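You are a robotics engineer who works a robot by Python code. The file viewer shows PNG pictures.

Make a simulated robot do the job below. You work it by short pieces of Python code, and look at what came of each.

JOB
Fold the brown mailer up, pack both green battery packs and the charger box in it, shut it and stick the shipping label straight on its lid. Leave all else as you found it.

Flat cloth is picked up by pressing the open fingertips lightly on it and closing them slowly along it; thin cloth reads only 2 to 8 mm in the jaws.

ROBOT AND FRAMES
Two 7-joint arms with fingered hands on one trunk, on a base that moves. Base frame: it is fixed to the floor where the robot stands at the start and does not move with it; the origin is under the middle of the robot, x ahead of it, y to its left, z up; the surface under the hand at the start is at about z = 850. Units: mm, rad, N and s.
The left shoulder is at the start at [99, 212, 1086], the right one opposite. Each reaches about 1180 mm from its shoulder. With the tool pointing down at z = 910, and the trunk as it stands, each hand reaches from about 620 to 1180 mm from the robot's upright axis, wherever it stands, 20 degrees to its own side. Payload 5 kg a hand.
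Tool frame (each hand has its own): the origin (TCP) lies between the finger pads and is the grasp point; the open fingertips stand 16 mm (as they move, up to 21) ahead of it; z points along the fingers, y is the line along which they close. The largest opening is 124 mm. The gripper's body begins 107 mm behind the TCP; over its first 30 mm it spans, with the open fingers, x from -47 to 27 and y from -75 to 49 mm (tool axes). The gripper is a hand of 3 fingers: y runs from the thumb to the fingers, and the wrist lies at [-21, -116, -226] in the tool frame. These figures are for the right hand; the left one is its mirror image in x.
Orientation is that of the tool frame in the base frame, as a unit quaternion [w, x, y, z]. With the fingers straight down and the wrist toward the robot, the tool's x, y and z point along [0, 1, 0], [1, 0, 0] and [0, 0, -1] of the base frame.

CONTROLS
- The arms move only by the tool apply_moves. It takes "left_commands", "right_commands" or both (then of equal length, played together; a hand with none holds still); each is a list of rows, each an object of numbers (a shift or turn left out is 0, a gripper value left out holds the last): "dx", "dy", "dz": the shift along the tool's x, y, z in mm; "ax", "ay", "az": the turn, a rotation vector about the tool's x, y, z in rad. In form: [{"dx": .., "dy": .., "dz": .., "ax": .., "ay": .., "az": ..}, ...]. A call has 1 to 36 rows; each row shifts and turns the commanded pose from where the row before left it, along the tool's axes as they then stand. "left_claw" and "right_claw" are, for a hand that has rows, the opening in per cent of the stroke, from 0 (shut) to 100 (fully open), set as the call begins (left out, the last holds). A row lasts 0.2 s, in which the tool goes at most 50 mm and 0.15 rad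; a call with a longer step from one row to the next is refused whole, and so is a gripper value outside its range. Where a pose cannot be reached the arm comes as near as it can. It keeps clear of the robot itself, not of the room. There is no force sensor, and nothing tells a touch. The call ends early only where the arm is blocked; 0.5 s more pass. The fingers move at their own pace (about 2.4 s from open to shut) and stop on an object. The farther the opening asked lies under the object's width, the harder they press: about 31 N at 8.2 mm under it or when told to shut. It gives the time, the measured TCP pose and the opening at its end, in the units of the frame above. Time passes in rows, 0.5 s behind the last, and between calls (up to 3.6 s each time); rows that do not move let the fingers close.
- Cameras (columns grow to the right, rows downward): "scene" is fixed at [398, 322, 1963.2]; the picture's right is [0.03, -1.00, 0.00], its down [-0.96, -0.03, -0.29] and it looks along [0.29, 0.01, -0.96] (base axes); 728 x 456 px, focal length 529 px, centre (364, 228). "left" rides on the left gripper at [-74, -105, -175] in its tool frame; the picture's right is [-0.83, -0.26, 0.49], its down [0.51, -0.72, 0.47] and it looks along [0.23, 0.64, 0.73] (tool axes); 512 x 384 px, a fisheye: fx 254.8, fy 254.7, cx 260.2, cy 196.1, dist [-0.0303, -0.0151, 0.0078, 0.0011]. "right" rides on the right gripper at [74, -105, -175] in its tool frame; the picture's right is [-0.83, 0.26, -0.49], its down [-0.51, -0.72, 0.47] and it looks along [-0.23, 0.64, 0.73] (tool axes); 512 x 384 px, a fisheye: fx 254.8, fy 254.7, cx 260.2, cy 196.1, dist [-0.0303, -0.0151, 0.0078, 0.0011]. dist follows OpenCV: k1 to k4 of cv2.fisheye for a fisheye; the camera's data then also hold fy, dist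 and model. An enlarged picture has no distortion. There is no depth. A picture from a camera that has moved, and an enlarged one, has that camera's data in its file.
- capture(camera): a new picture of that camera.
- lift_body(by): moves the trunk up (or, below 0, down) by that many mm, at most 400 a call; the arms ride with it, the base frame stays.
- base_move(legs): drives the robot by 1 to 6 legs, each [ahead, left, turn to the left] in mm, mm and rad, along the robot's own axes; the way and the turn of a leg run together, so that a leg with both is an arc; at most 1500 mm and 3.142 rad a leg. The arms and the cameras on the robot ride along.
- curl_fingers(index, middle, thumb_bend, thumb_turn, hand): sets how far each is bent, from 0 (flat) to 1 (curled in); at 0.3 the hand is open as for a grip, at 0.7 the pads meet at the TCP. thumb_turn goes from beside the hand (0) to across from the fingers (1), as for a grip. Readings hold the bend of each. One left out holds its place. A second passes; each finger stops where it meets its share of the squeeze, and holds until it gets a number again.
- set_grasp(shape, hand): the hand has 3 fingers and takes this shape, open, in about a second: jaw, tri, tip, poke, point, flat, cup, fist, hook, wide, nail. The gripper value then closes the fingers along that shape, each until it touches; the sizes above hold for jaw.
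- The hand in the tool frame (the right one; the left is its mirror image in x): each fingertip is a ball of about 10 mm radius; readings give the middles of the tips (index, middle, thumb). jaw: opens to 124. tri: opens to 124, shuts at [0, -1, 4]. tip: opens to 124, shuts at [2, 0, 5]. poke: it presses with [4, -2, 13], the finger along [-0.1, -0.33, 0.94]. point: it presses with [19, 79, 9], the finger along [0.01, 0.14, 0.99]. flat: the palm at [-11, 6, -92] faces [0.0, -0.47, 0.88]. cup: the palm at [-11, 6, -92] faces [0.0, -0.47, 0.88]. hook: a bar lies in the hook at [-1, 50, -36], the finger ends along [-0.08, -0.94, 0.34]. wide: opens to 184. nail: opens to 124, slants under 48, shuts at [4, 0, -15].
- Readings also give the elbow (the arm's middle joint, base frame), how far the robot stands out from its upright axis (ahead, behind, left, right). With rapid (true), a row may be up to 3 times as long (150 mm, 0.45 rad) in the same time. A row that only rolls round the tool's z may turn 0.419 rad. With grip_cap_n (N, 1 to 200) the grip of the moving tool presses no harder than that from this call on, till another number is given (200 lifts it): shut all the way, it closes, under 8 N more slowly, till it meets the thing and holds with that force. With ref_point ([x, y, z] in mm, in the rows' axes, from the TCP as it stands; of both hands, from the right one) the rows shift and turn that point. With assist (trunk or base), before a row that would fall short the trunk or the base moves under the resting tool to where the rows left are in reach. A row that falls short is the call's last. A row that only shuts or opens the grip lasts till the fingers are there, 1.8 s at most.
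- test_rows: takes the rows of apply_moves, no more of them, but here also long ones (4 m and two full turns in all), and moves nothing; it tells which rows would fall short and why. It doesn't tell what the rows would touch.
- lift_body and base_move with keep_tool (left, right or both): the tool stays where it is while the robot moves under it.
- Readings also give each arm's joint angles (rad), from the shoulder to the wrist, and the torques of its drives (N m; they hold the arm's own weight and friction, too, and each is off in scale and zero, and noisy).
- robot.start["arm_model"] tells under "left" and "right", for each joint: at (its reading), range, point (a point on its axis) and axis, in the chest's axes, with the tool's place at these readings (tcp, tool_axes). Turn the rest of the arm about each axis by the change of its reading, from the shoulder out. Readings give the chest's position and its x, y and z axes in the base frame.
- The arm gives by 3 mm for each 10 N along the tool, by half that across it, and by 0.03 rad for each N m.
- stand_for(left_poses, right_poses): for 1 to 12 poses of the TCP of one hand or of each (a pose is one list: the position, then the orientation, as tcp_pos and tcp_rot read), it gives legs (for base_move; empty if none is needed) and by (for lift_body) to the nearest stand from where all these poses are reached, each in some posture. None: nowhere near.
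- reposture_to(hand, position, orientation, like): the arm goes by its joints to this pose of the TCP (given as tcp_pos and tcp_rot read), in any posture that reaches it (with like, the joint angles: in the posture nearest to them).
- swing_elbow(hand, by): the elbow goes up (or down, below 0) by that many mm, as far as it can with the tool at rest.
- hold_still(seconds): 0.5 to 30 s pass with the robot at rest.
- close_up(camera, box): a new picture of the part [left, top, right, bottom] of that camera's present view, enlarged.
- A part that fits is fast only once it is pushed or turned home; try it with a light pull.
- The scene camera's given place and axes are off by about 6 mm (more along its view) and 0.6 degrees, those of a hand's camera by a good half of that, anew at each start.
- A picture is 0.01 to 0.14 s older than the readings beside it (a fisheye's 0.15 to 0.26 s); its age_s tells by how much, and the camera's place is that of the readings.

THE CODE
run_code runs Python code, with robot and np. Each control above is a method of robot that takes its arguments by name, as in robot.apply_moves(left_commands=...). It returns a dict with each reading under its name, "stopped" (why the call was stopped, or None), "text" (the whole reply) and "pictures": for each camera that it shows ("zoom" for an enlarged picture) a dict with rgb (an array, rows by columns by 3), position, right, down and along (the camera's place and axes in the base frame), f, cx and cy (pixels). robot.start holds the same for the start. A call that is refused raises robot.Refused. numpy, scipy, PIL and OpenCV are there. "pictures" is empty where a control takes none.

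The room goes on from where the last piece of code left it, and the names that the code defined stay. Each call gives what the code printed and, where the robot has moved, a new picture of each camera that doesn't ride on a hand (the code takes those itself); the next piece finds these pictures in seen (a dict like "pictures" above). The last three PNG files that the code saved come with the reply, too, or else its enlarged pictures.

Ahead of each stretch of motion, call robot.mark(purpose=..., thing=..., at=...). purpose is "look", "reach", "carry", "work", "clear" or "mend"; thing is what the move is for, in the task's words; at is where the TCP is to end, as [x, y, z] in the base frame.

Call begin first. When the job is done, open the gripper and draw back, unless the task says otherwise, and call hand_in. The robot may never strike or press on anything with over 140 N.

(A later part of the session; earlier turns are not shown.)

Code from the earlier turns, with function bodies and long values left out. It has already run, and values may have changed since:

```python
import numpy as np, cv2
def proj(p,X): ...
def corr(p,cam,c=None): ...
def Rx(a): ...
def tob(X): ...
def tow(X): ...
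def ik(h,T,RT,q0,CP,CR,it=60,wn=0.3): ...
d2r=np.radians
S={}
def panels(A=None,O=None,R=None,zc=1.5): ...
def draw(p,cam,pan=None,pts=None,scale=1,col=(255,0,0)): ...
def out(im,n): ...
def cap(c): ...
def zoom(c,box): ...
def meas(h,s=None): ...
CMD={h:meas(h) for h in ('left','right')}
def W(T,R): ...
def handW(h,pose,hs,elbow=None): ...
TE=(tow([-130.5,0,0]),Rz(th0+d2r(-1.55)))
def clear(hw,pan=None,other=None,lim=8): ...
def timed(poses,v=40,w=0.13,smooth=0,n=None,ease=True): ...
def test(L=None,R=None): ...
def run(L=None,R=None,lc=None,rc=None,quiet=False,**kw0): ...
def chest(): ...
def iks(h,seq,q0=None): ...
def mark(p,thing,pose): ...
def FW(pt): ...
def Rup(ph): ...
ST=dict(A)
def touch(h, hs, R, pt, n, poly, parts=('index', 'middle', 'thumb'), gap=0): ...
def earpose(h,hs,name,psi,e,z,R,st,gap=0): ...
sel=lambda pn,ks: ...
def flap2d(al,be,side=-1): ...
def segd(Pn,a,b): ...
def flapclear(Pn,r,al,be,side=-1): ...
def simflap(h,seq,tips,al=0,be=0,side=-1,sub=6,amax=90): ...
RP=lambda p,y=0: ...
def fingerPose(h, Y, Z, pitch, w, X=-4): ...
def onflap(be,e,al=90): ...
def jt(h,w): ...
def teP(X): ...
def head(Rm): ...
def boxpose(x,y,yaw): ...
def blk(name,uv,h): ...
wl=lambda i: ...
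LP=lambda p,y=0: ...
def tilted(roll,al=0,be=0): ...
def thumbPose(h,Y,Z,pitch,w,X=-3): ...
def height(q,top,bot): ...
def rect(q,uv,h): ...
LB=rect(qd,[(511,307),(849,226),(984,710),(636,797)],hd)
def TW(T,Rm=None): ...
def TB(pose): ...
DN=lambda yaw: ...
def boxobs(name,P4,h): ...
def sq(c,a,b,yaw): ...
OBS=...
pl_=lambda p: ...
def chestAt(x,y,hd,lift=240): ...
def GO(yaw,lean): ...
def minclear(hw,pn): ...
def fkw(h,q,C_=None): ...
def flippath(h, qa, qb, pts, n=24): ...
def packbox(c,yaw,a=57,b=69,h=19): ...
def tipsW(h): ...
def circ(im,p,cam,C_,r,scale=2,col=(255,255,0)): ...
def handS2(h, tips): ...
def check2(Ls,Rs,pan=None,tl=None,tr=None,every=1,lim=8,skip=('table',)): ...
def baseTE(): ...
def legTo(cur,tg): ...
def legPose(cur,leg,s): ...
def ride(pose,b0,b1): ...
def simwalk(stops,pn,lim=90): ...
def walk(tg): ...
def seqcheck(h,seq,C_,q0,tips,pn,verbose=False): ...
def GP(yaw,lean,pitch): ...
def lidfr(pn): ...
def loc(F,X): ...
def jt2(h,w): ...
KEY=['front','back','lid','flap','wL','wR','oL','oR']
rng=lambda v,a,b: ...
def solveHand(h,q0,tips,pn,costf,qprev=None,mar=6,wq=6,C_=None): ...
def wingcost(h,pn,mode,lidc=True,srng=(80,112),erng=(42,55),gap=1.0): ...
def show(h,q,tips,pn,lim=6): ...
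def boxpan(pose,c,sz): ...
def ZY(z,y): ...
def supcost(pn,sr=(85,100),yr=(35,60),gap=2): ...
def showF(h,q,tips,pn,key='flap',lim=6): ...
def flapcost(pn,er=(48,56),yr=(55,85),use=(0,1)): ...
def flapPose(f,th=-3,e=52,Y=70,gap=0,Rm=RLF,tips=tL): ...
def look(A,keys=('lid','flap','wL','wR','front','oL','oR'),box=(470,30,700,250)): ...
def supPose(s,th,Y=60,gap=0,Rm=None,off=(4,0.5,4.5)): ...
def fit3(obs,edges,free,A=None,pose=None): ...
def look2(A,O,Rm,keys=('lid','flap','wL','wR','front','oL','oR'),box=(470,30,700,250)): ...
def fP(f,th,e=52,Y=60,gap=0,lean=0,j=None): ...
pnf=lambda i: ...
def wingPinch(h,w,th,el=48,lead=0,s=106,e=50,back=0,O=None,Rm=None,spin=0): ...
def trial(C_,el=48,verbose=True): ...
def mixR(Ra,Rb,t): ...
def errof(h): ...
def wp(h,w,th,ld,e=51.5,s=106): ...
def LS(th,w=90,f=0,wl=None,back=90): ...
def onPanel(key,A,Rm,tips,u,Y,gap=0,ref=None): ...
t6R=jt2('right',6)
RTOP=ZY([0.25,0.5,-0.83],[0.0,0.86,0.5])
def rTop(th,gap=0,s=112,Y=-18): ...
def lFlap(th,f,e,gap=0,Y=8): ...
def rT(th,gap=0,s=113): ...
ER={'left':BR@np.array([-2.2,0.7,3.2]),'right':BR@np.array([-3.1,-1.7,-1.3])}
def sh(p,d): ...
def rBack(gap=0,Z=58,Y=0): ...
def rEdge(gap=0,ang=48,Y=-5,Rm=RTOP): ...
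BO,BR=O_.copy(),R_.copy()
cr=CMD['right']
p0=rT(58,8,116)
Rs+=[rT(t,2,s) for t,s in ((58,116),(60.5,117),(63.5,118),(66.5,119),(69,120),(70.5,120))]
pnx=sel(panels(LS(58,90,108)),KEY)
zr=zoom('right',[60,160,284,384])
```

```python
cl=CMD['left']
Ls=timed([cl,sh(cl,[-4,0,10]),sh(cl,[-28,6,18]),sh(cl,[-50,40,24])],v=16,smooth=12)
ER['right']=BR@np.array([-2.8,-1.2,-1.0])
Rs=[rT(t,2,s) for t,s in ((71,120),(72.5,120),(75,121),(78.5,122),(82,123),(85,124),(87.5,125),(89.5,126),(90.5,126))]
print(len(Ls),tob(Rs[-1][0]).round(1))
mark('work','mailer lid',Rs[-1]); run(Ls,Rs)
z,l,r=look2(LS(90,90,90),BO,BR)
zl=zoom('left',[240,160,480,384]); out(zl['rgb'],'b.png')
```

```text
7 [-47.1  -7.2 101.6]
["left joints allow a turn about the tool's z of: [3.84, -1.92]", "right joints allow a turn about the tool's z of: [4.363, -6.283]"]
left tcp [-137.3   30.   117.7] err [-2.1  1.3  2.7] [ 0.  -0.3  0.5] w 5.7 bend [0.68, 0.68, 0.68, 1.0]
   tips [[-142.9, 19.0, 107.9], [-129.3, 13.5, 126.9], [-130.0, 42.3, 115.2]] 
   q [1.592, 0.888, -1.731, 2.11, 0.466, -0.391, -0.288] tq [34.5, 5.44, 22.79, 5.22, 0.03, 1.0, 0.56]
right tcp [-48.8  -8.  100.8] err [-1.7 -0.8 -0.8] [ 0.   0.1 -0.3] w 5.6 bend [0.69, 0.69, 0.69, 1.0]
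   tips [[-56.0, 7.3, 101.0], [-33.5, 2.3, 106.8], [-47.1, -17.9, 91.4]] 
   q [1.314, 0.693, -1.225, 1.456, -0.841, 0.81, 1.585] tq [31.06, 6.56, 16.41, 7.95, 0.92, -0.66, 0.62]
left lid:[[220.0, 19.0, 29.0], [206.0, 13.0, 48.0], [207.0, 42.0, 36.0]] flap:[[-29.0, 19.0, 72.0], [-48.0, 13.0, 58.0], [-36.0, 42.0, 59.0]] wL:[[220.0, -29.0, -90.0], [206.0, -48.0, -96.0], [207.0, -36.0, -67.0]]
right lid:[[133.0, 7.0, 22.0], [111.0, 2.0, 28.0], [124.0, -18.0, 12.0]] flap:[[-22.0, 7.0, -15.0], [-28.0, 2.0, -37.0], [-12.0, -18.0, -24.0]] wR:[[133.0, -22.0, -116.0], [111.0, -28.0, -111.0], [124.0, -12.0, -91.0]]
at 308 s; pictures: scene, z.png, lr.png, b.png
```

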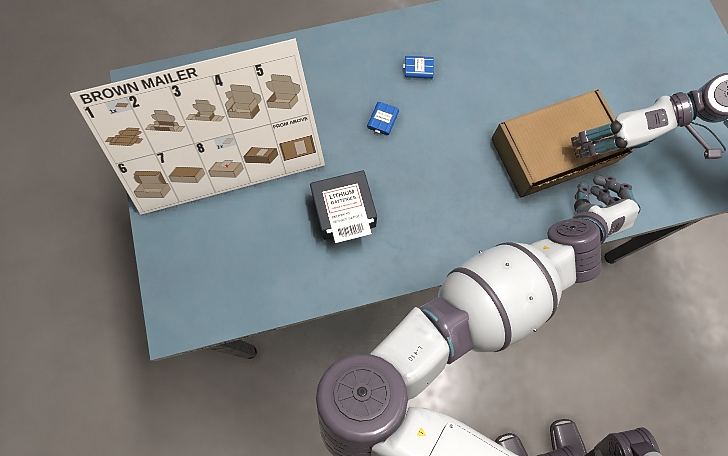

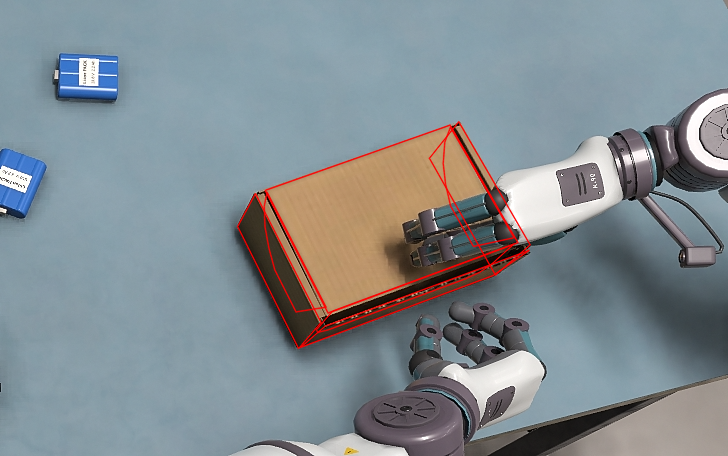

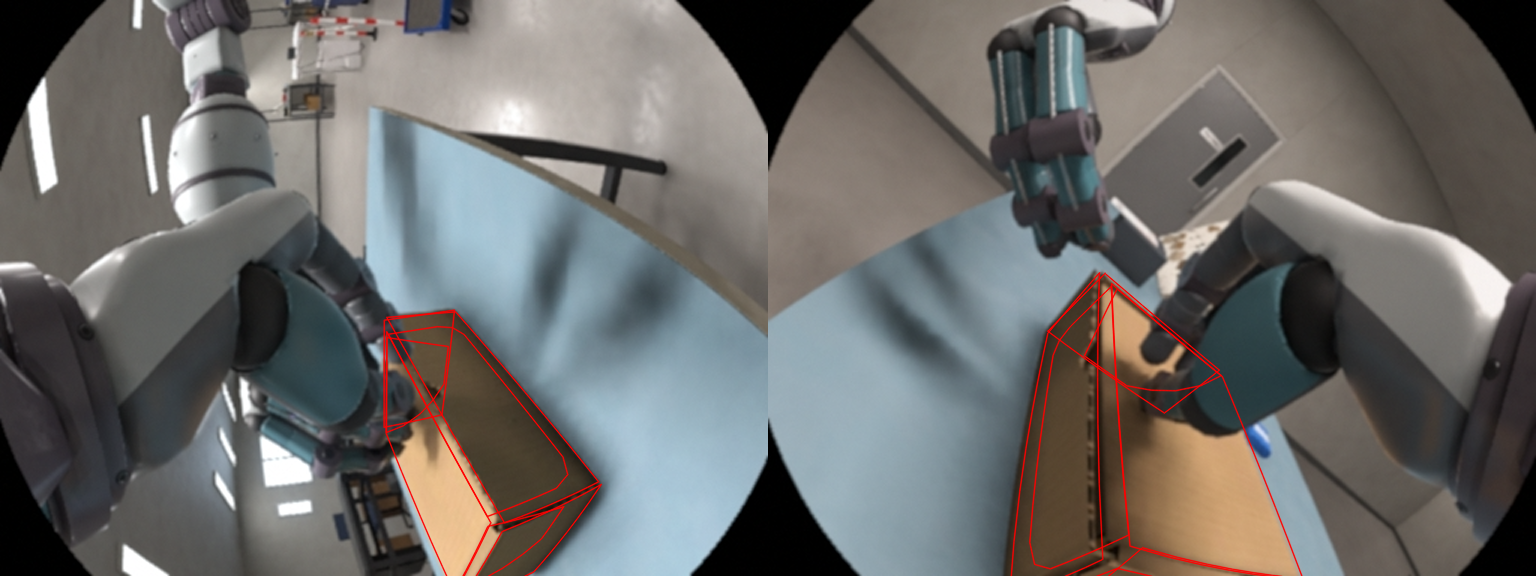

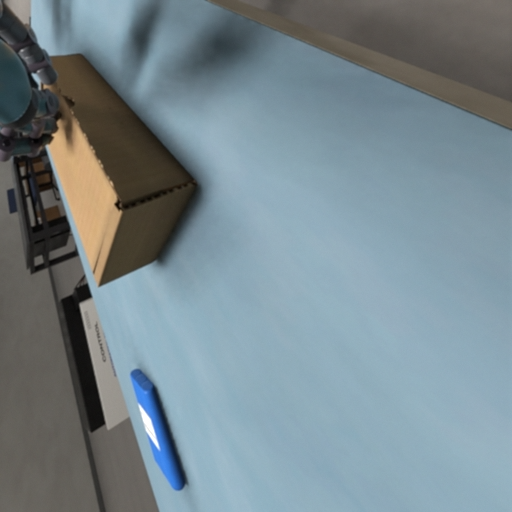

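```python
cr=CMD['right']; run(None,[sh(cr,[0,0,-2.5]),sh(cr,[0,0,-5])])
zl=zoom('left',[280,300,370,384]); zr=zoom('right',[170,290,270,384]); out(np.hstack([zl['rgb'],zr['rgb']]),'b.png')
z1=zoom('scene',[480,80,660,215]); out(z1['rgb'],'a.png')
```

```text
["right joints allow a turn about the tool's z of: [4.363, -6.283]"]
left tcp [-137.7   29.7  117.4] err [-2.5  0.9  2.4] [ 0.  -0.3  0.5] w 5.7 bend [0.68, 0.68, 0.68, 1.0]
   tips [[-143.4, 18.7, 107.6], [-129.8, 13.1, 126.6], [-130.4, 41.9, 114.9]] 
   q [1.59, 0.888, -1.731, 2.11, 0.466, -0.391, -0.288] tq [34.94, 5.22, 22.62, 5.26, 0.01, 0.93, 0.53]
right tcp [-49.4 -10.8  97.8] err [-2.3 -3.6  1.2] [-0.1  0.  -0.5] w 8.1 bend [0.69, 0.69, 0.68, 1.0]
   tips [[-56.6, 4.5, 98.0], [-34.1, -0.5, 103.8], [-48.1, -18.8, 90.2]] 
   q [1.311, 0.693, -1.225, 1.452, -0.841, 0.81, 1.58] tq [26.99, 4.35, 11.11, 8.14, 0.31, -0.1, 0.65]
at 309 s; pictures: scene, b.png, a.png
```

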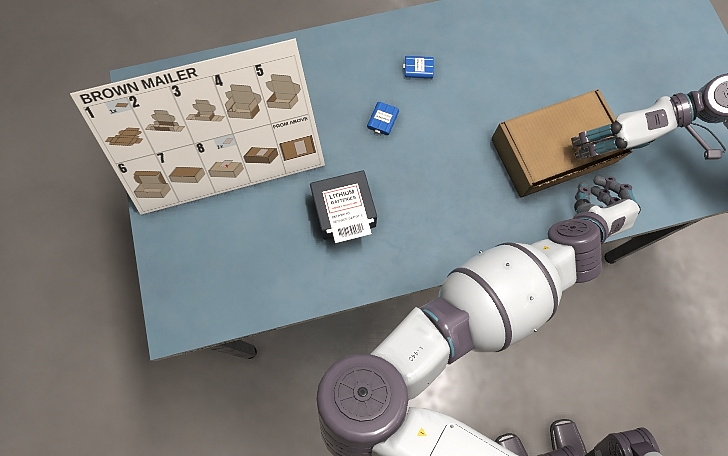

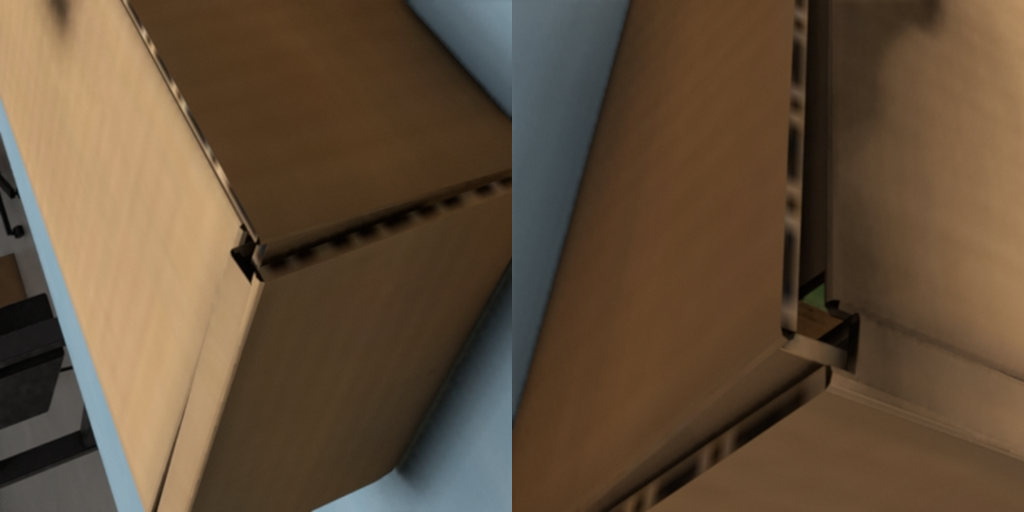

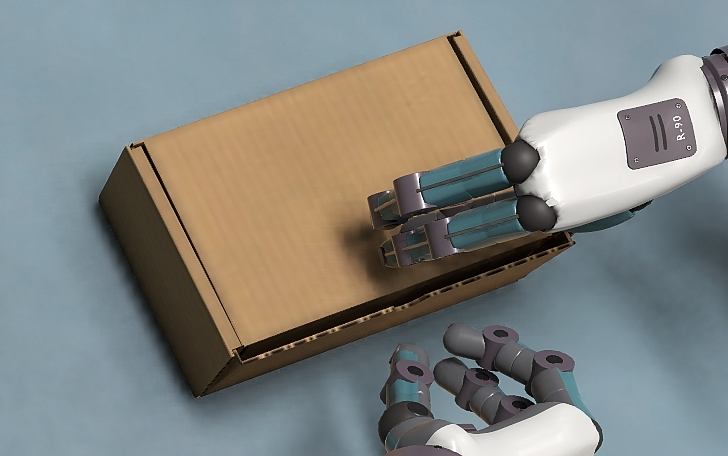

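```python
print(np.round(LB,1)); ST.update(LS(90.5,90,88))
pnC=sel(panels(ST),['front','back','lid','oL','oR']); pnC.update(OBS)
RLb=FW(15)
pPre=TW([92,485,79],RLb); pGr=TW([136,485,75],RLb)
for q0 in ([1.2,0.9,-1.2,1.9,0,-1,0.0],[1.2,0.9,-1.2,1.9,1.5,-1,0.0],[1.2,0.9,-1.2,1.9,-1.5,-1,0.0],[1.2,0.9,-1.2,1.9,-1.5,1,0.0],S['left_joint angles']):
    q,e,m,elb=ik('left',*pGr,q0,*chest()); print(q.round(2),round(e),round(m,2),teP(elb).round(0))
cl=CMD['left']; print(TB(cl)[0].round(0))
Ls=timed([cl,(TW([70,180,135]),mixR(cl[1],pPre[1],0.42)),(TW([62,420,105]),mixR(cl[1],pPre[1],0.92)),TW([70,485,84],RLb),pPre],v=42,w=0.13,smooth=50)
Ls2=timed([pPre,pGr],v=12)
il=iks('left',Ls+Ls2)
for i,p in enumerate(Ls+Ls2): print(i,teP(p[0]).round(0),il[i][0].round(2),round(il[i][1]),round(il[i][2],2),clear(handW('left',p,handS2('left',jt2('left',28)),il[i][3]),pnC,None,25))
test(Ls+Ls2,None)
```

```text
[[238.7 523.1  74.2]
 [238.9 447.2  74.2]
 [125.  446.7  74.2]
 [124.7 522.8  74.2]]
[ 0.42  1.17 -0.79  1.66 -1.62 -1.04  2.7 ] 0 0.31 [-453.  638.  272.]
[0.12 0.48 0.2  1.66 0.21 0.41 0.31] 0 0.86 [-548.  436.   58.]
[ 0.44  1.18 -0.83  1.66 -1.61 -1.05  2.7 ] 0 0.31 [-449.  640.  277.]
[ 0.09  0.71 -0.02  1.66  0.85  0.54 -0.17] 0 0.86 [-544.  521.  116.]
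[0.11 0.52 0.16 1.66 0.36 0.43 0.19] 0 0.86 [-549.  454.   68.]
[ 97.  -3. 115.]
0 [ 95.  13. 117.] [ 1.49  0.93 -1.64  2.12  0.45 -0.36 -0.3 ] 0 0.4 
1 [ 90.  44. 120.] [ 1.3   1.01 -1.46  2.14  0.34 -0.3  -0.23] 0 0.37 
2 [ 85.  76. 124.] [ 1.08  1.07 -1.25  2.16  0.22 -0.23 -0.13] 0 0.36 
3 [ 81. 107. 127.] [ 0.81  1.09 -0.99  2.16  0.1  -0.16 -0.02] 0 0.35 
4 [ 76. 139. 130.] [ 0.54  1.07 -0.71  2.16  0.   -0.09  0.06] 0 0.35 
5 [ 72. 171. 132.] [ 0.32  1.01 -0.46  2.15 -0.03 -0.02  0.1 ] 0 0.36 
6 [ 70. 204. 131.] [ 0.16  0.93 -0.28  2.13 -0.03  0.06  0.12] 0 0.38 
7 [ 68. 238. 128.] [ 0.06  0.84 -0.15  2.1  -0.01  0.13  0.12] 0 0.41 
8 [ 67. 273. 123.] [-0.01  0.76 -0.05  2.07  0.02  0.2   0.13] 0 0.45 
9 [ 66. 308. 119.] [-0.05  0.69  0.03  2.03  0.06  0.26  0.15] 0 0.48 
10 [ 65. 342. 115.] [-0.07  0.62  0.09  1.99  0.1   0.3   0.17] 0 0.52 
11 [ 63. 377. 110.] [-0.08  0.56  0.15  1.95  0.15  0.34  0.19] 0 0.56 
12 [ 64. 415. 104.] [-0.07  0.51  0.2   1.91  0.2   0.37  0.22] 0 0.61 
13 [ 68. 454.  93.] [-0.05  0.49  0.24  1.84  0.25  0.4   0.25] 0 0.67 
14 [ 77. 483.  83.] [-0.02  0.48  0.26  1.78  0.28  0.42  0.27] 0 0.73 
15 [ 92. 485.  79.] [0.01 0.48 0.24 1.74 0.28 0.42 0.27] 0 0.77 index_tip-label:23 middle_tip-label:23
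16 [ 98. 485.  78.] [0.03 0.49 0.23 1.73 0.28 0.42 0.26] 0 0.78 index-label:23 index_tip-label:19 middle-label:24 middle_tip-label:20 thumb_tip-label:25
17 [110. 485.  77.] [0.05 0.49 0.22 1.71 0.28 0.42 0.26] 0 0.8 index-label:18 index_tip-label:14 middle-label:19 middle_tip-label:14 thumb-label:21 thumb_tip-label:16
18 [122. 485.  76.] [0.08 0.49 0.2  1.69 0.29 0.42 0.25] 0 0.83 index_tip-dispT:22 middle_tip-dispT:22 index_tip-disp2:22 middle_tip-disp2:22 index-label:16 index_tip-label:13 middle-label:17 middle_tip-label:13 thumb-label:15 thumb_tip-label:11
19 [131. 485.  75.] [0.1  0.5  0.19 1.67 0.29 0.42 0.25] 0 0.85 index-dispT:19 index_tip-dispT:15 middle-dispT:20 middle_tip-dispT:15 index-disp2:19 index_tip-disp2:15 middle-disp2:20 middle_tip-disp2:15 thumb-disp2:22 thumb_tip-disp2:18 index-label:15 index_tip-label:12 middle-label:16 middle_tip-label:12 thumb-label:13 thumb_tip-label:11
20 [136. 485.  75.] [0.11 0.5  0.18 1.66 0.29 0.42 0.25] 0 0.86 index-dispT:16 index_tip-dispT:12 middle-dispT:17 middle_tip-dispT:12 thumb_tip-dispT:23 index-disp2:16 index_tip-disp2:12 middle-disp2:17 middle_tip-disp2:12 thumb-disp2:18 thumb_tip-disp2:13 index-label:14 index_tip-label:11 middle-label:15 middle_tip-label:12 thumb-label:13 thumb_tip-label:12
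every row is in reach
left fingertips at the last pose, as now bent (base frame): [[708.0, 335.0, 937.0], [702.0, 358.0, 936.0], [698.0, 341.0, 911.0]]
at 309 s; pictures: scene
```

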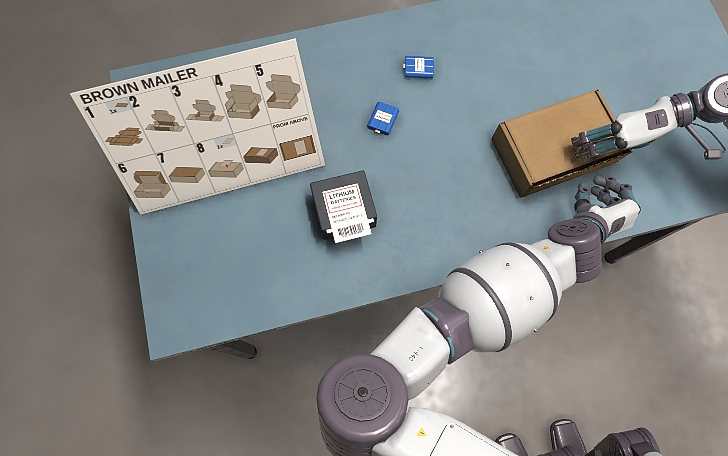

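```python
Lc=timed([pGr,TW([122,485,104],FW(18)),TW([115,380,140],FW(22)),W([-60,30,140],FW(30)),W([-42,-22,125],FW(30)),W([-42,-22,106],FW(30))],v=42,smooth=40)
cr=CMD['right']; pW=W([25,-60,150],RTOP)
Rs=timed([cr,sh(cr,[0,0,28]),pW],v=16,smooth=24)
test(Ls+Ls2+Lc,Rs)
check2(Ls+Ls2+Lc,Rs,pnC,tl=jt2('left',2),every=2,lim=14,skip=())
```

```text
every row is in reach
left fingertips at the last pose, as now bent (base frame): [[918.0, -152.0, 967.0], [909.0, -130.0, 967.0], [901.0, -149.0, 944.0]]
right fingertips at the last pose, as now bent (base frame): [[967.0, -149.0, 998.0], [990.0, -144.0, 1003.0], [984.0, -167.0, 989.0]]
0 L 0/0.40  | R 0/1.07 thumb-lid:8 thumb_tip-lid:7
2 L 0/0.36  | R 0/1.09 
4 L 0/0.35  | R 0/1.07 
6 L 0/0.38  | R 0/1.04 
8 L 0/0.45  | R 0/1.01 
10 L 0/0.52  | R 0/1.01 
12 L 0/0.61  | R 0/1.01 
14 L 0/0.73  | R 0/1.01 
16 L 0/0.78 index_tip-label:12 middle_tip-label:12 | R 0/1.01 
18 L 0/0.83 index-label:3 index_tip-label:-0 middle-label:3 middle_tip-label:0 thumb-label:2 thumb_tip-label:-2 | R 0/1.01 
20 L 0/0.86 index-dispT:9 index_tip-dispT:5 middle-dispT:10 middle_tip-dispT:5 thumb_tip-dispT:13 index-disp2:9 index_tip-disp2:5 middle-disp2:10 middle_tip-disp2:5 thumb_tip-disp2:9 index-label:1 index_tip-label:-1 middle-label:2 middle_tip-label:-1 thumb-label:1 thumb_tip-label:-1 | R 0/1.01 
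22 L 0/0.66  | R 0/1.01 
24 L 0/0.51  | R 0/1.01 
26 L 0/0.44  | R 0/1.01 
28 L 0/0.39  | R 0/1.01 
30 L 0/0.21  | R 0/1.01 
32 L 0/0.02  | R 0/1.01 
34 L 80/0.00  | R 0/1.01 
36 L 121/0.00 thumb-front:-1 thumb-lid:-3 thumb_tip-lid:6 | R 0/1.01
at 309 s; pictures: scene
```

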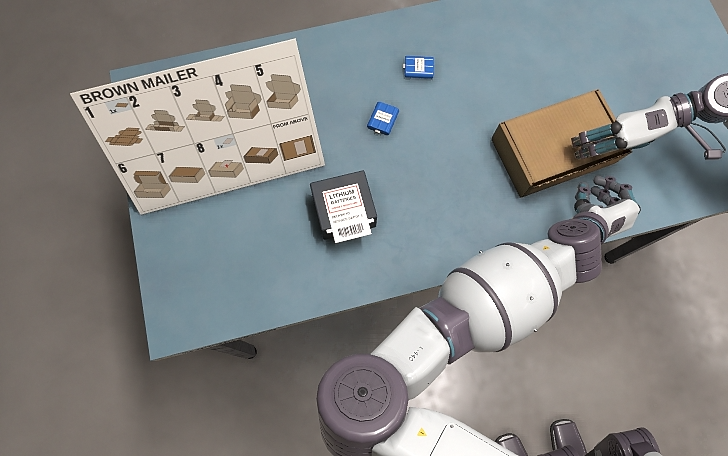

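```python
mark('reach','shipping label',pGr); run(Ls,Rs,lc=30/1.24)
print(teP(meas('left')[0]).round(1),teP(np.array(S['left_elbow'])).round(0))
lbw={'lab':np.array([TW(x) for x in LB])}
l=cap('left'); zl=zoom('left',[200,120,440,360]); out(np.hstack([cv2.resize(draw(l,'left',lbw),(683,512)),draw(zl,'left',lbw)]),'l.png')
zs=zoom('scene',[290,160,410,270]); out(draw(zs,'scene',lbw),'s.png')
z1=zoom('scene',[480,80,660,215]); out(draw(z1,'scene',sel(panels(ST),['lid','front'])),'a.png')
```

```text
["left joints allow a turn about the tool's z of: [2.269, -3.665]", "right joints allow a turn about the tool's z of: [4.538, -6.283]"]
left tcp [-86.5 514.1  80.1] err [-2.6 -0.1  1.1] [ 0.1 -0.1  0. ] w 28.8 bend [0.6, 0.6, 0.61, 1.0]
   tips [[-76.5, 503.7, 103.1], [-74.2, 527.7, 102.6], [-88.8, 514.0, 54.7]] 
   q [0.019, 0.435, 0.281, 1.747, 0.117, 0.414, 0.396] tq [11.16, 22.57, 13.91, 14.57, 0.87, 1.54, 0.6]
right tcp [ 22.5 -60.2 148.1] err [-2.5 -0.2 -1.9] [ 0.   0.3 -0.2] w 7.2 bend [0.69, 0.69, 0.68, 1.0]
   tips [[15.3, -44.9, 148.4], [37.8, -49.9, 154.0], [23.0, -71.1, 137.5]] 
   q [1.408, 0.623, -1.185, 1.208, -0.789, 0.997, 1.539] tq [36.27, 5.92, 17.71, 7.07, 1.4, -1.18, 0.59]
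[ 89.5 484.6  80.1] [-589.  422.   53.]
at 314 s; pictures: scene, l.png, s.png, a.png
```

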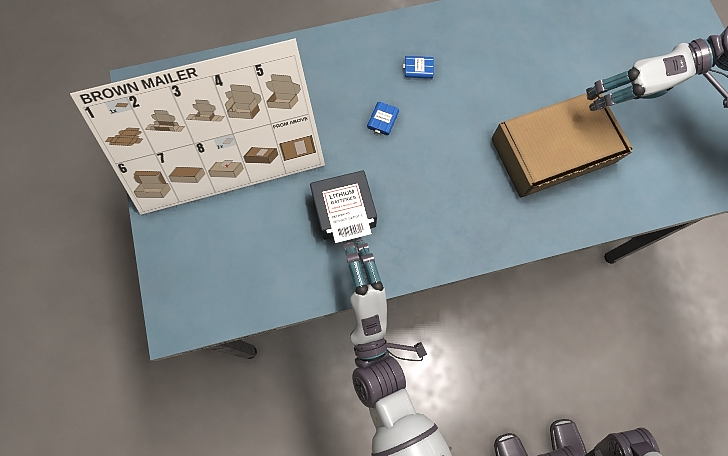

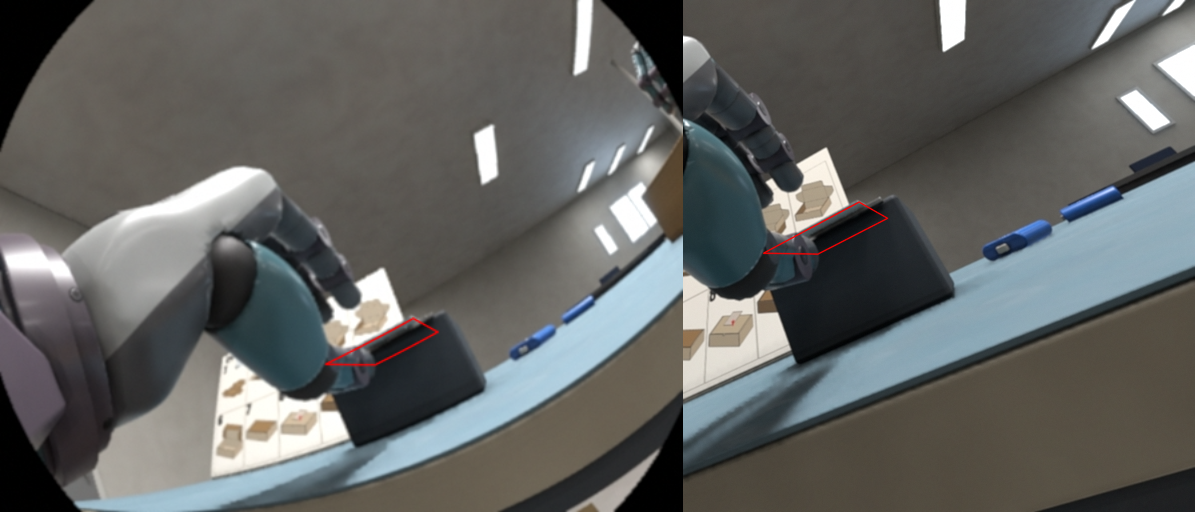

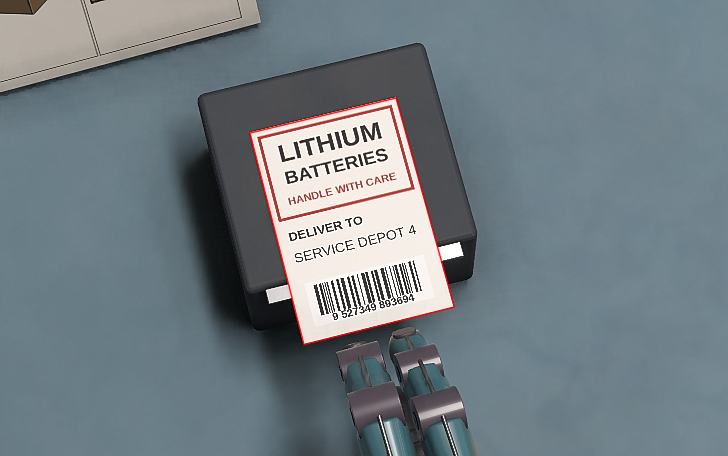

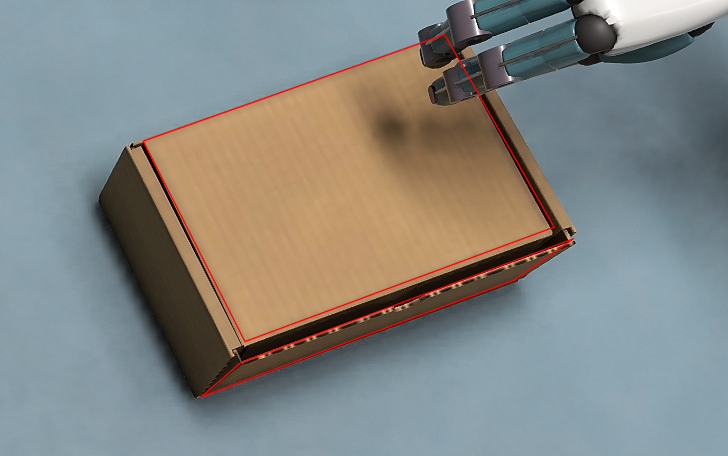

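```python
zl=zoom('left',[265,215,355,305]); im=draw(zl,'left',None,[TW(x) for x in LB]); g=(255*(zl['rgb']/255.)**0.55).astype(np.uint8); out(np.hstack([im,g]),'l.png')
r=cap('right'); uv=proj(corr(r,'right'),TW([160,485,60])); print(uv)
zr=zoom('right',[uv[0]-35,uv[1]-35,uv[0]+35,uv[1]+35]); out(draw(zr,'right',None,[TW(x) for x in LB]),'r.png')
```

```text
[206.92 135.82]
at 314 s; pictures: l.png, r.png
```

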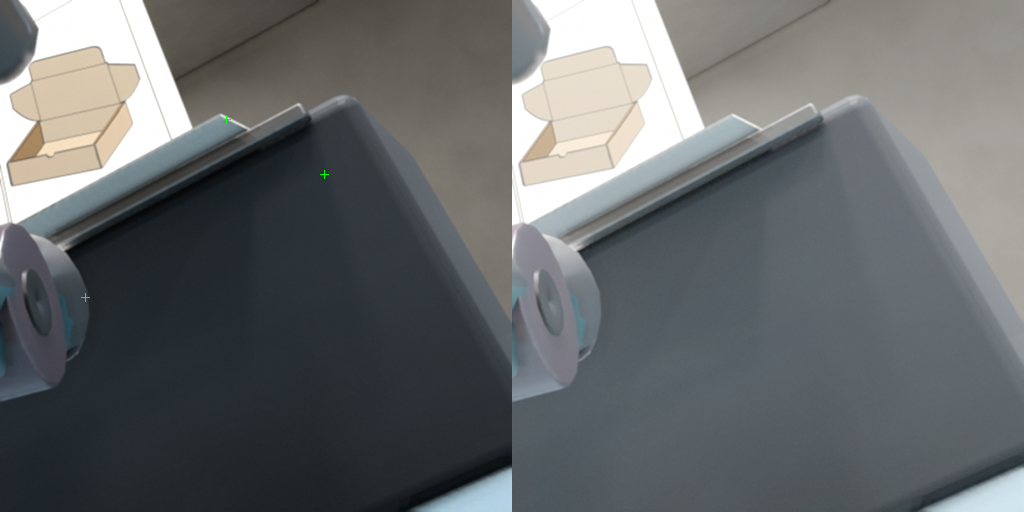

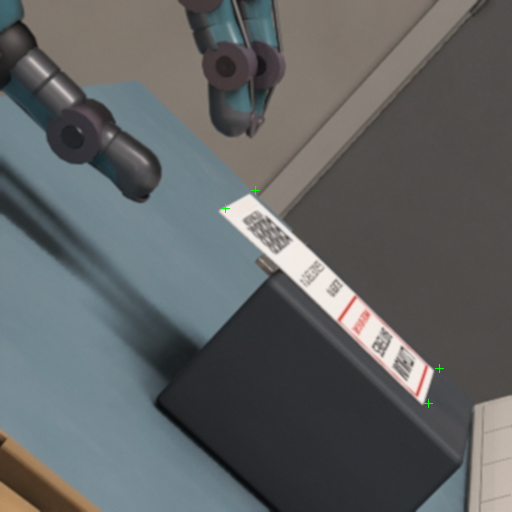

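```python
pGr=TW([135.5,485,74.3],RLb)
Ls2=timed([CMD['left'],pGr],v=14)
mark('reach','shipping label',pGr); run(Ls2,None)
print(teP(meas('left')[0]).round(1))
zr=zoom('right',[uv[0]-35,uv[1]-35,uv[0]+35,uv[1]+35]); zl=zoom('left',[220,190,350,320]); out(np.hstack([zl['rgb'],zr['rgb']]),'r.png')
```

```text
["left joints allow a turn about the tool's z of: [3.665, -1.396]"]
left tcp [-43.6 511.2  75.1] err [-2.9  2.1  0.8] [ 0.1 -0.1  0. ] w 28.8 bend [0.6, 0.6, 0.61, 1.0]
   tips [[-33.7, 500.9, 98.1], [-31.4, 524.9, 97.6], [-46.0, 511.1, 49.7]] 
   q [0.119, 0.443, 0.236, 1.66, 0.108, 0.412, 0.389] tq [14.93, 22.66, 13.73, 14.82, 0.81, 1.39, 0.51]
right tcp [ 22.6 -60.2 147.9] err [-2.4 -0.2 -2.1] [ 0.   0.3 -0.2] w 7.2 bend [0.69, 0.69, 0.68, 1.0]
   tips [[15.4, -45.0, 148.2], [37.9, -49.9, 153.8], [23.1, -71.1, 137.3]] 
   q [1.408, 0.623, -1.185, 1.208, -0.789, 0.997, 1.538] tq [35.79, 5.02, 18.34, 7.25, 1.46, -1.05, 0.57]
[132.4 486.7  75.1]
at 315 s; pictures: scene, r.png
```

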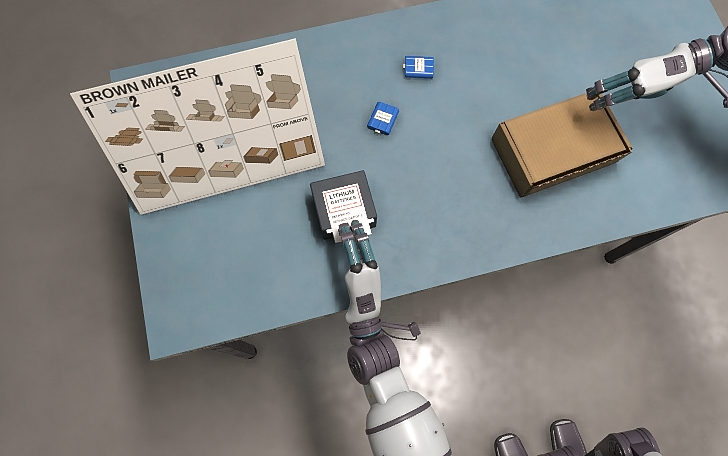

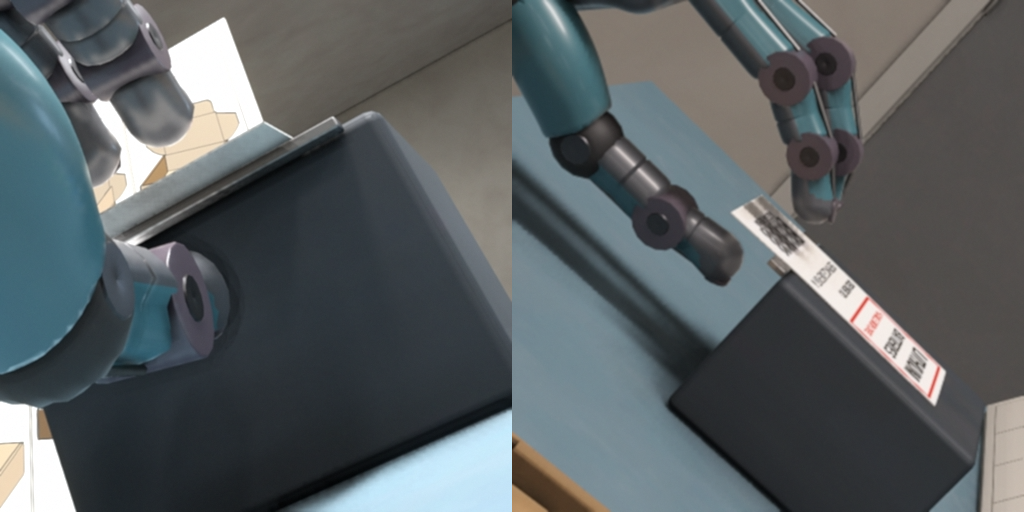

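```python
run([CMD['left']],None,lc=0,grip_cap_n=14)
print(S['left_fingertips'],teP(meas('left')[0]).round(1))
zr=zoom('right',[uv[0]-35,uv[1]-35,uv[0]+35,uv[1]+35]); zl=zoom('left',[220,190,350,320]); out(np.hstack([zl['rgb'],zr['rgb']]),'r.png')
zs=zoom('scene',[290,160,410,270]); out(draw(zs,'scene',lbw),'s.png')
```

```text
["left joints allow a turn about the tool's z of: [3.665, -1.396]"]
left tcp [-42.7 508.9  77.9] err [-2.  -0.3  3.6] [-0.  -0.5  0. ] w 0.1 bend [0.69, 0.7, 0.7, 1.0]
   tips [[-37.0, 499.1, 82.3], [-34.8, 524.2, 84.3], [-42.3, 509.2, 68.2]] 
   q [0.119, 0.443, 0.236, 1.66, 0.11, 0.415, 0.391] tq [12.89, 22.66, 12.44, 12.67, 0.64, 0.64, 0.43]
right tcp [ 22.5 -60.4 147.8] err [-2.5 -0.4 -2.2] [ 0.   0.3 -0.2] w 7.2 bend [0.69, 0.69, 0.68, 1.0]
   tips [[15.2, -45.1, 148.1], [37.7, -50.1, 153.7], [22.9, -71.2, 137.2]] 
   q [1.408, 0.623, -1.185, 1.206, -0.789, 0.997, 1.538] tq [36.3, 5.02, 18.31, 7.04, 1.46, -1.08, 0.59]
[[-9.1, 6.0, 5.4], [16.1, 7.7, 4.3], [0.4, -9.3, 2.8]] [133.6 484.5  77.9]
at 317 s; pictures: scene, r.png, s.png
```

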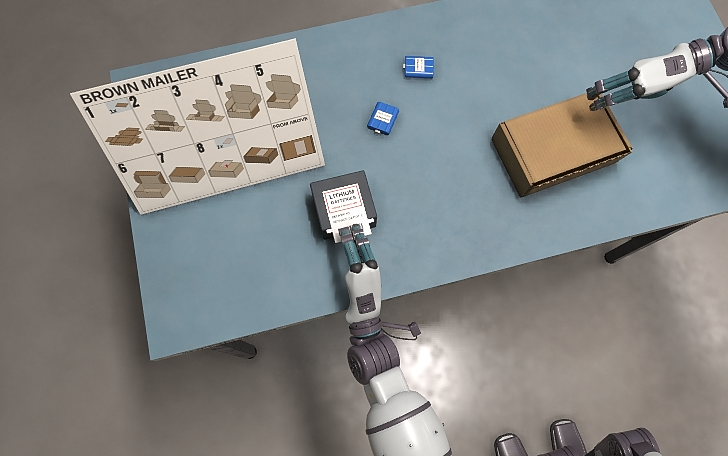

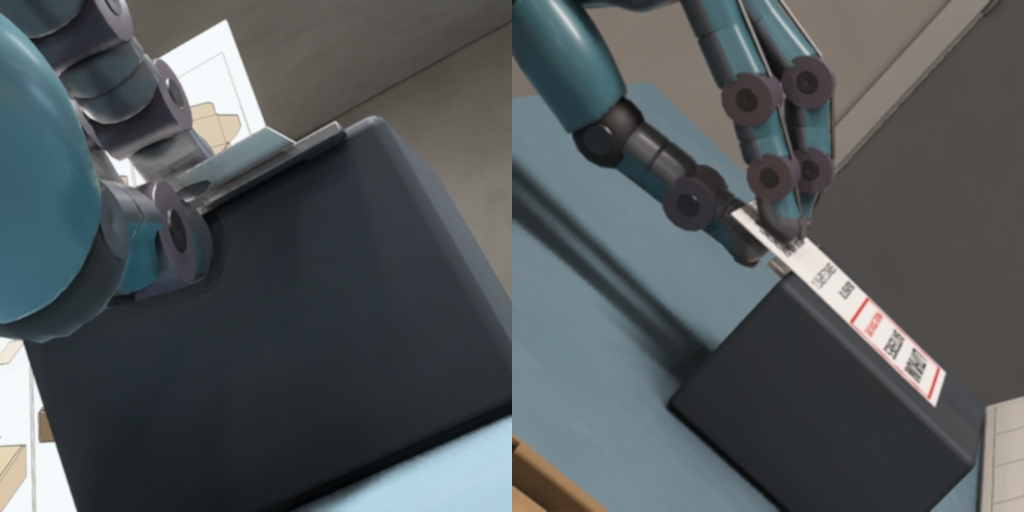

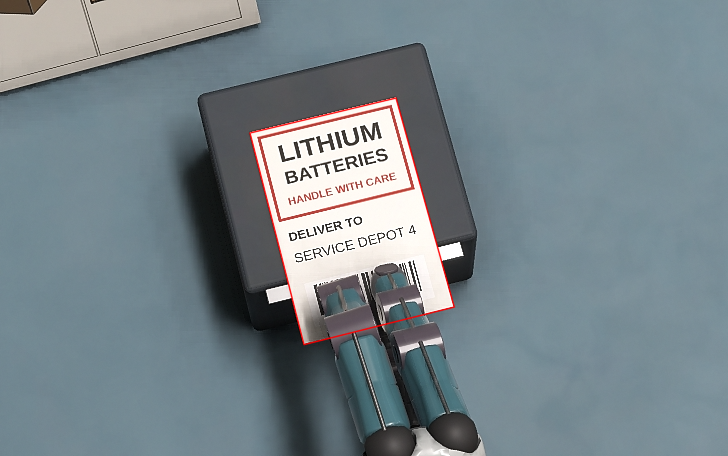

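```python
cl=CMD['left']
def sht(p,d,dp=0): return (p[0]+TE[1]@np.array(d,float),p[1]@Rx(d2r(dp)))
Ls=[sht(cl,d) for d in ([-1.5,0,4],[-4,0,9],[-7,0,16],[-10,0,24],[-12,0,30])]
mark('carry','shipping label',W([-42,-22,110],FW(35))); run(Ls,None)
print(S['left_fingertips'],teP(meas('left')[0]).round(1))
zr=zoom('right',[uv[0]-40,uv[1]-45,uv[0]+40,uv[1]+35]); zl=zoom('left',[220,190,400,370]); out(np.hstack([zl['rgb'],zr['rgb']]),'r.png')
zs=zoom('scene',[290,160,410,270]); out(draw(zs,'scene',lbw),'s.png')
```

```text
["left joints allow a turn about the tool's z of: [3.665, -5.061]"]
left tcp [-55.7 511.4 104.8] err [-3.1  0.9  0.5] [ 0.1 -0.1  0. ] w 0.1 bend [0.7, 0.7, 0.7, 1.0]
   tips [[-50.8, 502.6, 107.9], [-47.8, 526.7, 111.2], [-55.1, 511.8, 96.2]] 
   q [0.082, 0.457, 0.264, 1.745, 0.122, 0.353, 0.401] tq [14.14, 23.5, 14.33, 14.59, 0.89, 1.52, 0.52]
right tcp [ 22.8 -60.5 147.8] err [-2.2 -0.5 -2.2] [ 0.1  0.2 -0.3] w 7.2 bend [0.69, 0.69, 0.68, 1.0]
   tips [[15.6, -45.2, 148.1], [38.1, -50.3, 153.8], [23.3, -71.4, 137.2]] 
   q [1.408, 0.621, -1.185, 1.204, -0.787, 0.998, 1.538] tq [36.12, 5.86, 18.27, 7.61, 1.38, -1.25, 0.61]
[[-8.2, 4.5, 4.9], [16.1, 7.7, 4.3], [0.4, -8.2, 2.8]] [120.4 485.5 104.8]
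at 319 s; pictures: scene, r.png, s.png
```

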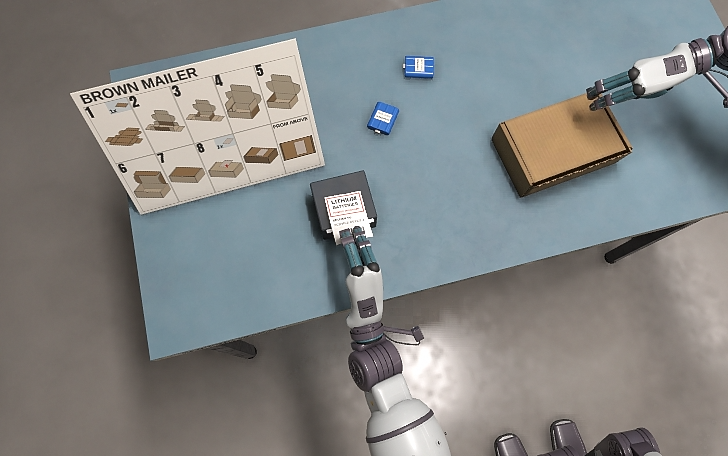

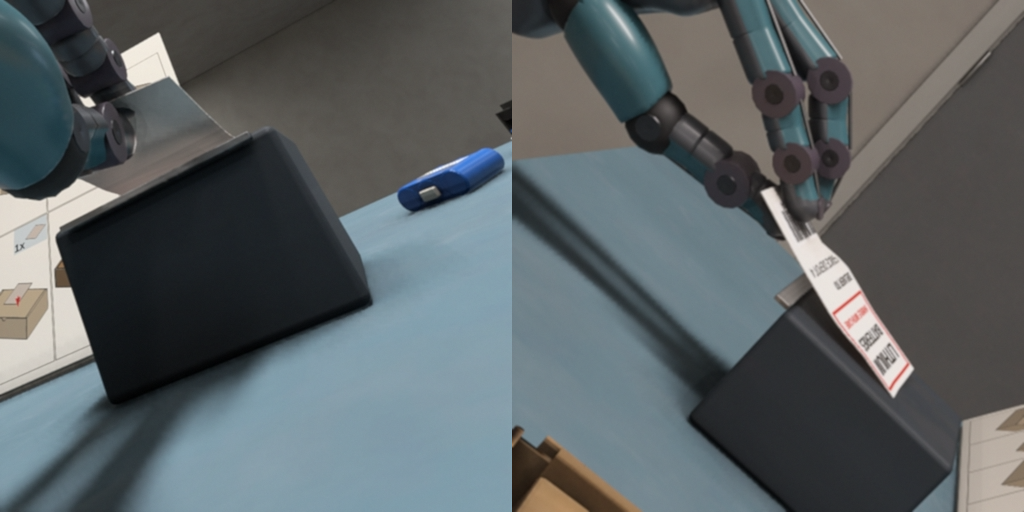

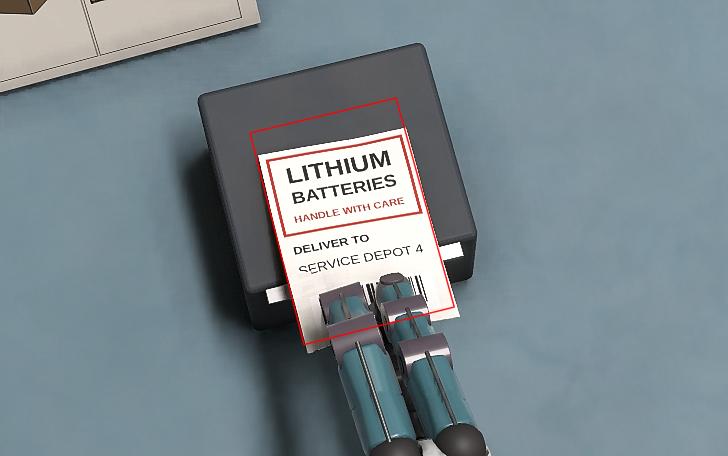

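```python
cl=CMD['left']
Lc=timed([cl,TW([118,482,165],FW(16)),TW([125,400,190],FW(18)),W([-65,120,190],FW(24)),W([-50,-22,180],FW(28))],v=36,smooth=50)
Ld=timed([Lc[-1],W([-42,-22,110],FW(36))],v=15)
test(Lc+Ld,None)
il=iks('left',Lc+Ld)
for i,p in enumerate(Lc+Ld): print(i,teP(p[0]).round(0),il[i][0].round(2),round(il[i][1]),round(il[i][2],2),teP(il[i][3]).round(0),clear(handW('left',p,handS2('left',jt2('left',0)),il[i][3]),pnC,handW('right',CMD['right'],handS2('right',t6R)),20))
```

```text
every row is in reach
left fingertips at the last pose, as now bent (base frame): [[914.0, -154.0, 964.0], [905.0, -130.0, 967.0], [902.0, -149.0, 953.0]]
0 [122. 484. 122.] [0.08 0.47 0.27 1.78 0.13 0.31 0.4 ] 0 0.74 [-563.  435.   60.] 
1 [120. 473. 153.] [0.08 0.48 0.28 1.86 0.14 0.22 0.4 ] 0 0.65 [-566.  438.   63.] 
2 [121. 446. 175.] [0.08 0.46 0.27 1.94 0.14 0.12 0.38] 0 0.57 [-564.  429.   57.] 
3 [124. 412. 184.] [0.1  0.41 0.24 2.   0.11 0.05 0.35] 0 0.52 [-558.  408.   46.] 
4 [127. 378. 189.] [ 0.13  0.35  0.21  2.04  0.08 -0.02  0.32] 0 0.47 [-551.  381.   34.] 
5 [131. 343. 190.] [ 0.15  0.28  0.18  2.08  0.04 -0.07  0.28] 0 0.44 [-543.  347.   22.] 
6 [134. 308. 190.] [ 0.17  0.2   0.15  2.1  -0.01 -0.12  0.24] 0 0.41 [-536.  310.   12.] 
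7 [138. 274. 190.] [ 0.18  0.12  0.11  2.12 -0.08 -0.15  0.21] 0 0.4 [-529.  272.    5.] 
8 [142. 239. 190.] [ 0.2   0.04  0.07  2.13 -0.14 -0.18  0.19] 0 0.39 [-523.  233.    1.] 
9 [145. 204. 190.] [ 0.21 -0.04  0.03  2.13 -0.22 -0.2   0.17] 0 0.37 [-519.  193.    1.] 
10 [149. 169. 190.] [ 0.22 -0.12 -0.    2.12 -0.31 -0.22  0.17] 0 0.29 [-515.  153.    4.] 
11 [152. 134. 190.] [ 0.22 -0.2  -0.04  2.11 -0.41 -0.22  0.17] 0 0.2 [-513.  114.   10.] 
12 [157. 100. 189.] [ 0.23 -0.27 -0.07  2.08 -0.52 -0.22  0.19] 0 0.13 [-511.   77.   19.] 
13 [163.  65. 188.] [ 0.23 -0.34 -0.1   2.05 -0.63 -0.21  0.23] 0 0.06 [-508.   45.   29.] 
14 [171.  31. 185.] [ 0.24 -0.4  -0.12  2.01 -0.75 -0.21  0.29] 1 0.0 [-504.   17.   40.] 
15 [178.  -3. 183.] [ 0.26 -0.4  -0.17  1.96 -0.96 -0.23  0.46] 19 0.0 [-498.   16.   41.] 
16 [184. -30. 181.] [ 0.28 -0.4  -0.23  1.92 -1.16 -0.3   0.67] 3 0.0 [-487.   14.   42.] HANDS index_tip-index:35
17 [187. -44. 180.] [ 0.32 -0.31 -0.32  1.9  -1.24 -0.43  0.82] 0 0.1 [-468.   53.   28.] HANDS index_tip-index:29
18 [188. -44. 173.] [ 0.37 -0.19 -0.41  1.89 -1.22 -0.56  0.91] 0 0.22 [-447.  105.   16.] HANDS index_tip-index:30
19 [190. -43. 158.] [ 0.41 -0.1  -0.48  1.88 -1.18 -0.67  0.97] 0 0.3 [-428.  143.   12.] HANDS index_tip-index:32
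20 [192. -43. 143.] [ 0.44 -0.04 -0.53  1.86 -1.15 -0.74  1.01] 0 0.36 [-413.  171.   12.] HANDS index_tip-index:34
21 [193. -43. 128.] [ 0.47  0.01 -0.57  1.85 -1.11 -0.8   1.04] 0 0.41 [-401.  191.   13.] HANDS index-index:35
22 [195. -43. 116.] [ 0.49  0.04 -0.6   1.83 -1.08 -0.84  1.06] 0 0.44 [-391.  206.   15.] thumb-front:13 thumb-lid:10 thumb_tip-lid:17 HANDS index-index:35
23 [195. -43. 110.] [ 0.51  0.07 -0.63  1.83 -1.07 -0.88  1.08] 0 0.47 [-383.  218.   18.] thumb-front:8 thumb-lid:4 thumb_tip-lid:11 HANDS index-index:35
at 319 s; pictures: scene
```

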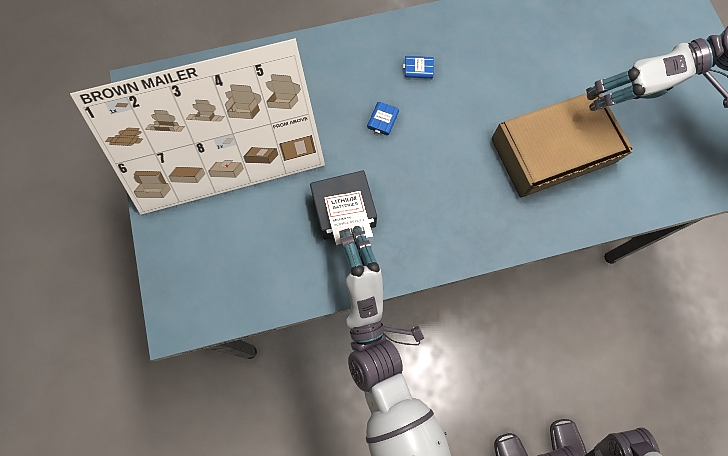

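```python
Lc1=timed([cl,TW([118,482,160],FW(15)),TW([125,400,182],FW(16)),W([-70,190,180],FW(18))],v=34,smooth=50)
run(Lc1,None)
print(S['left_fingertips'],teP(meas('left')[0]).round(1),teP(np.array(S['left_elbow'])).round(0))
r=cap('right'); T_=meas('left')[0]+BR@np.array([40,0,-25]); uv=proj(corr(r,'right'),T_); print(uv)
zr=zoom('right',[uv[0]-70,max(0,uv[1]-70),uv[0]+70,uv[1]+70]); zl=zoom('left',[220,190,400,370]); out(np.hstack([zl['rgb'],zr['rgb']]),'r.png')
us=proj(corr(cap('scene'),'scene'),T_); zs=zoom('scene',[us[0]-65,us[1]-50,us[0]+65,us[1]+50]); out(zs['rgb'],'s.png')
```

```text
["left joints allow a turn about the tool's z of: [4.887, -0.175]"]
left tcp [-72.5 190.1 181.4] err [-2.5  0.1  1.4] [-0.3 -0.3  0. ] w 0.1 bend [0.7, 0.7, 0.7, 1.0]
   tips [[-65.7, 181.4, 185.0], [-64.8, 205.2, 189.2], [-72.3, 190.5, 172.7]] 
   q [0.183, -0.192, 0.03, 2.086, -0.335, -0.042, 0.138] tq [15.57, -4.79, -0.06, 16.41, 0.61, 1.58, 0.56]
right tcp [ 23.4 -61.  149. ] err [-1.6 -1.  -1. ] [ 0.   0.2 -0.3] w 7.2 bend [0.69, 0.69, 0.68, 1.0]
   tips [[16.2, -45.7, 149.3], [38.7, -50.7, 154.9], [23.8, -71.9, 138.4]] 
   q [1.412, 0.623, -1.185, 1.208, -0.789, 0.997, 1.539] tq [36.08, 5.26, 18.12, 7.52, 1.46, -1.18, 0.61]
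[[-8.8, 5.4, 5.4], [15.0, 9.8, 4.9], [0.4, -8.2, 2.8]] [140.7 164.4 181.4] [-529.  120.    5.]
[225.56 131.69]
at 322 s; pictures: scene, r.png, s.png
```

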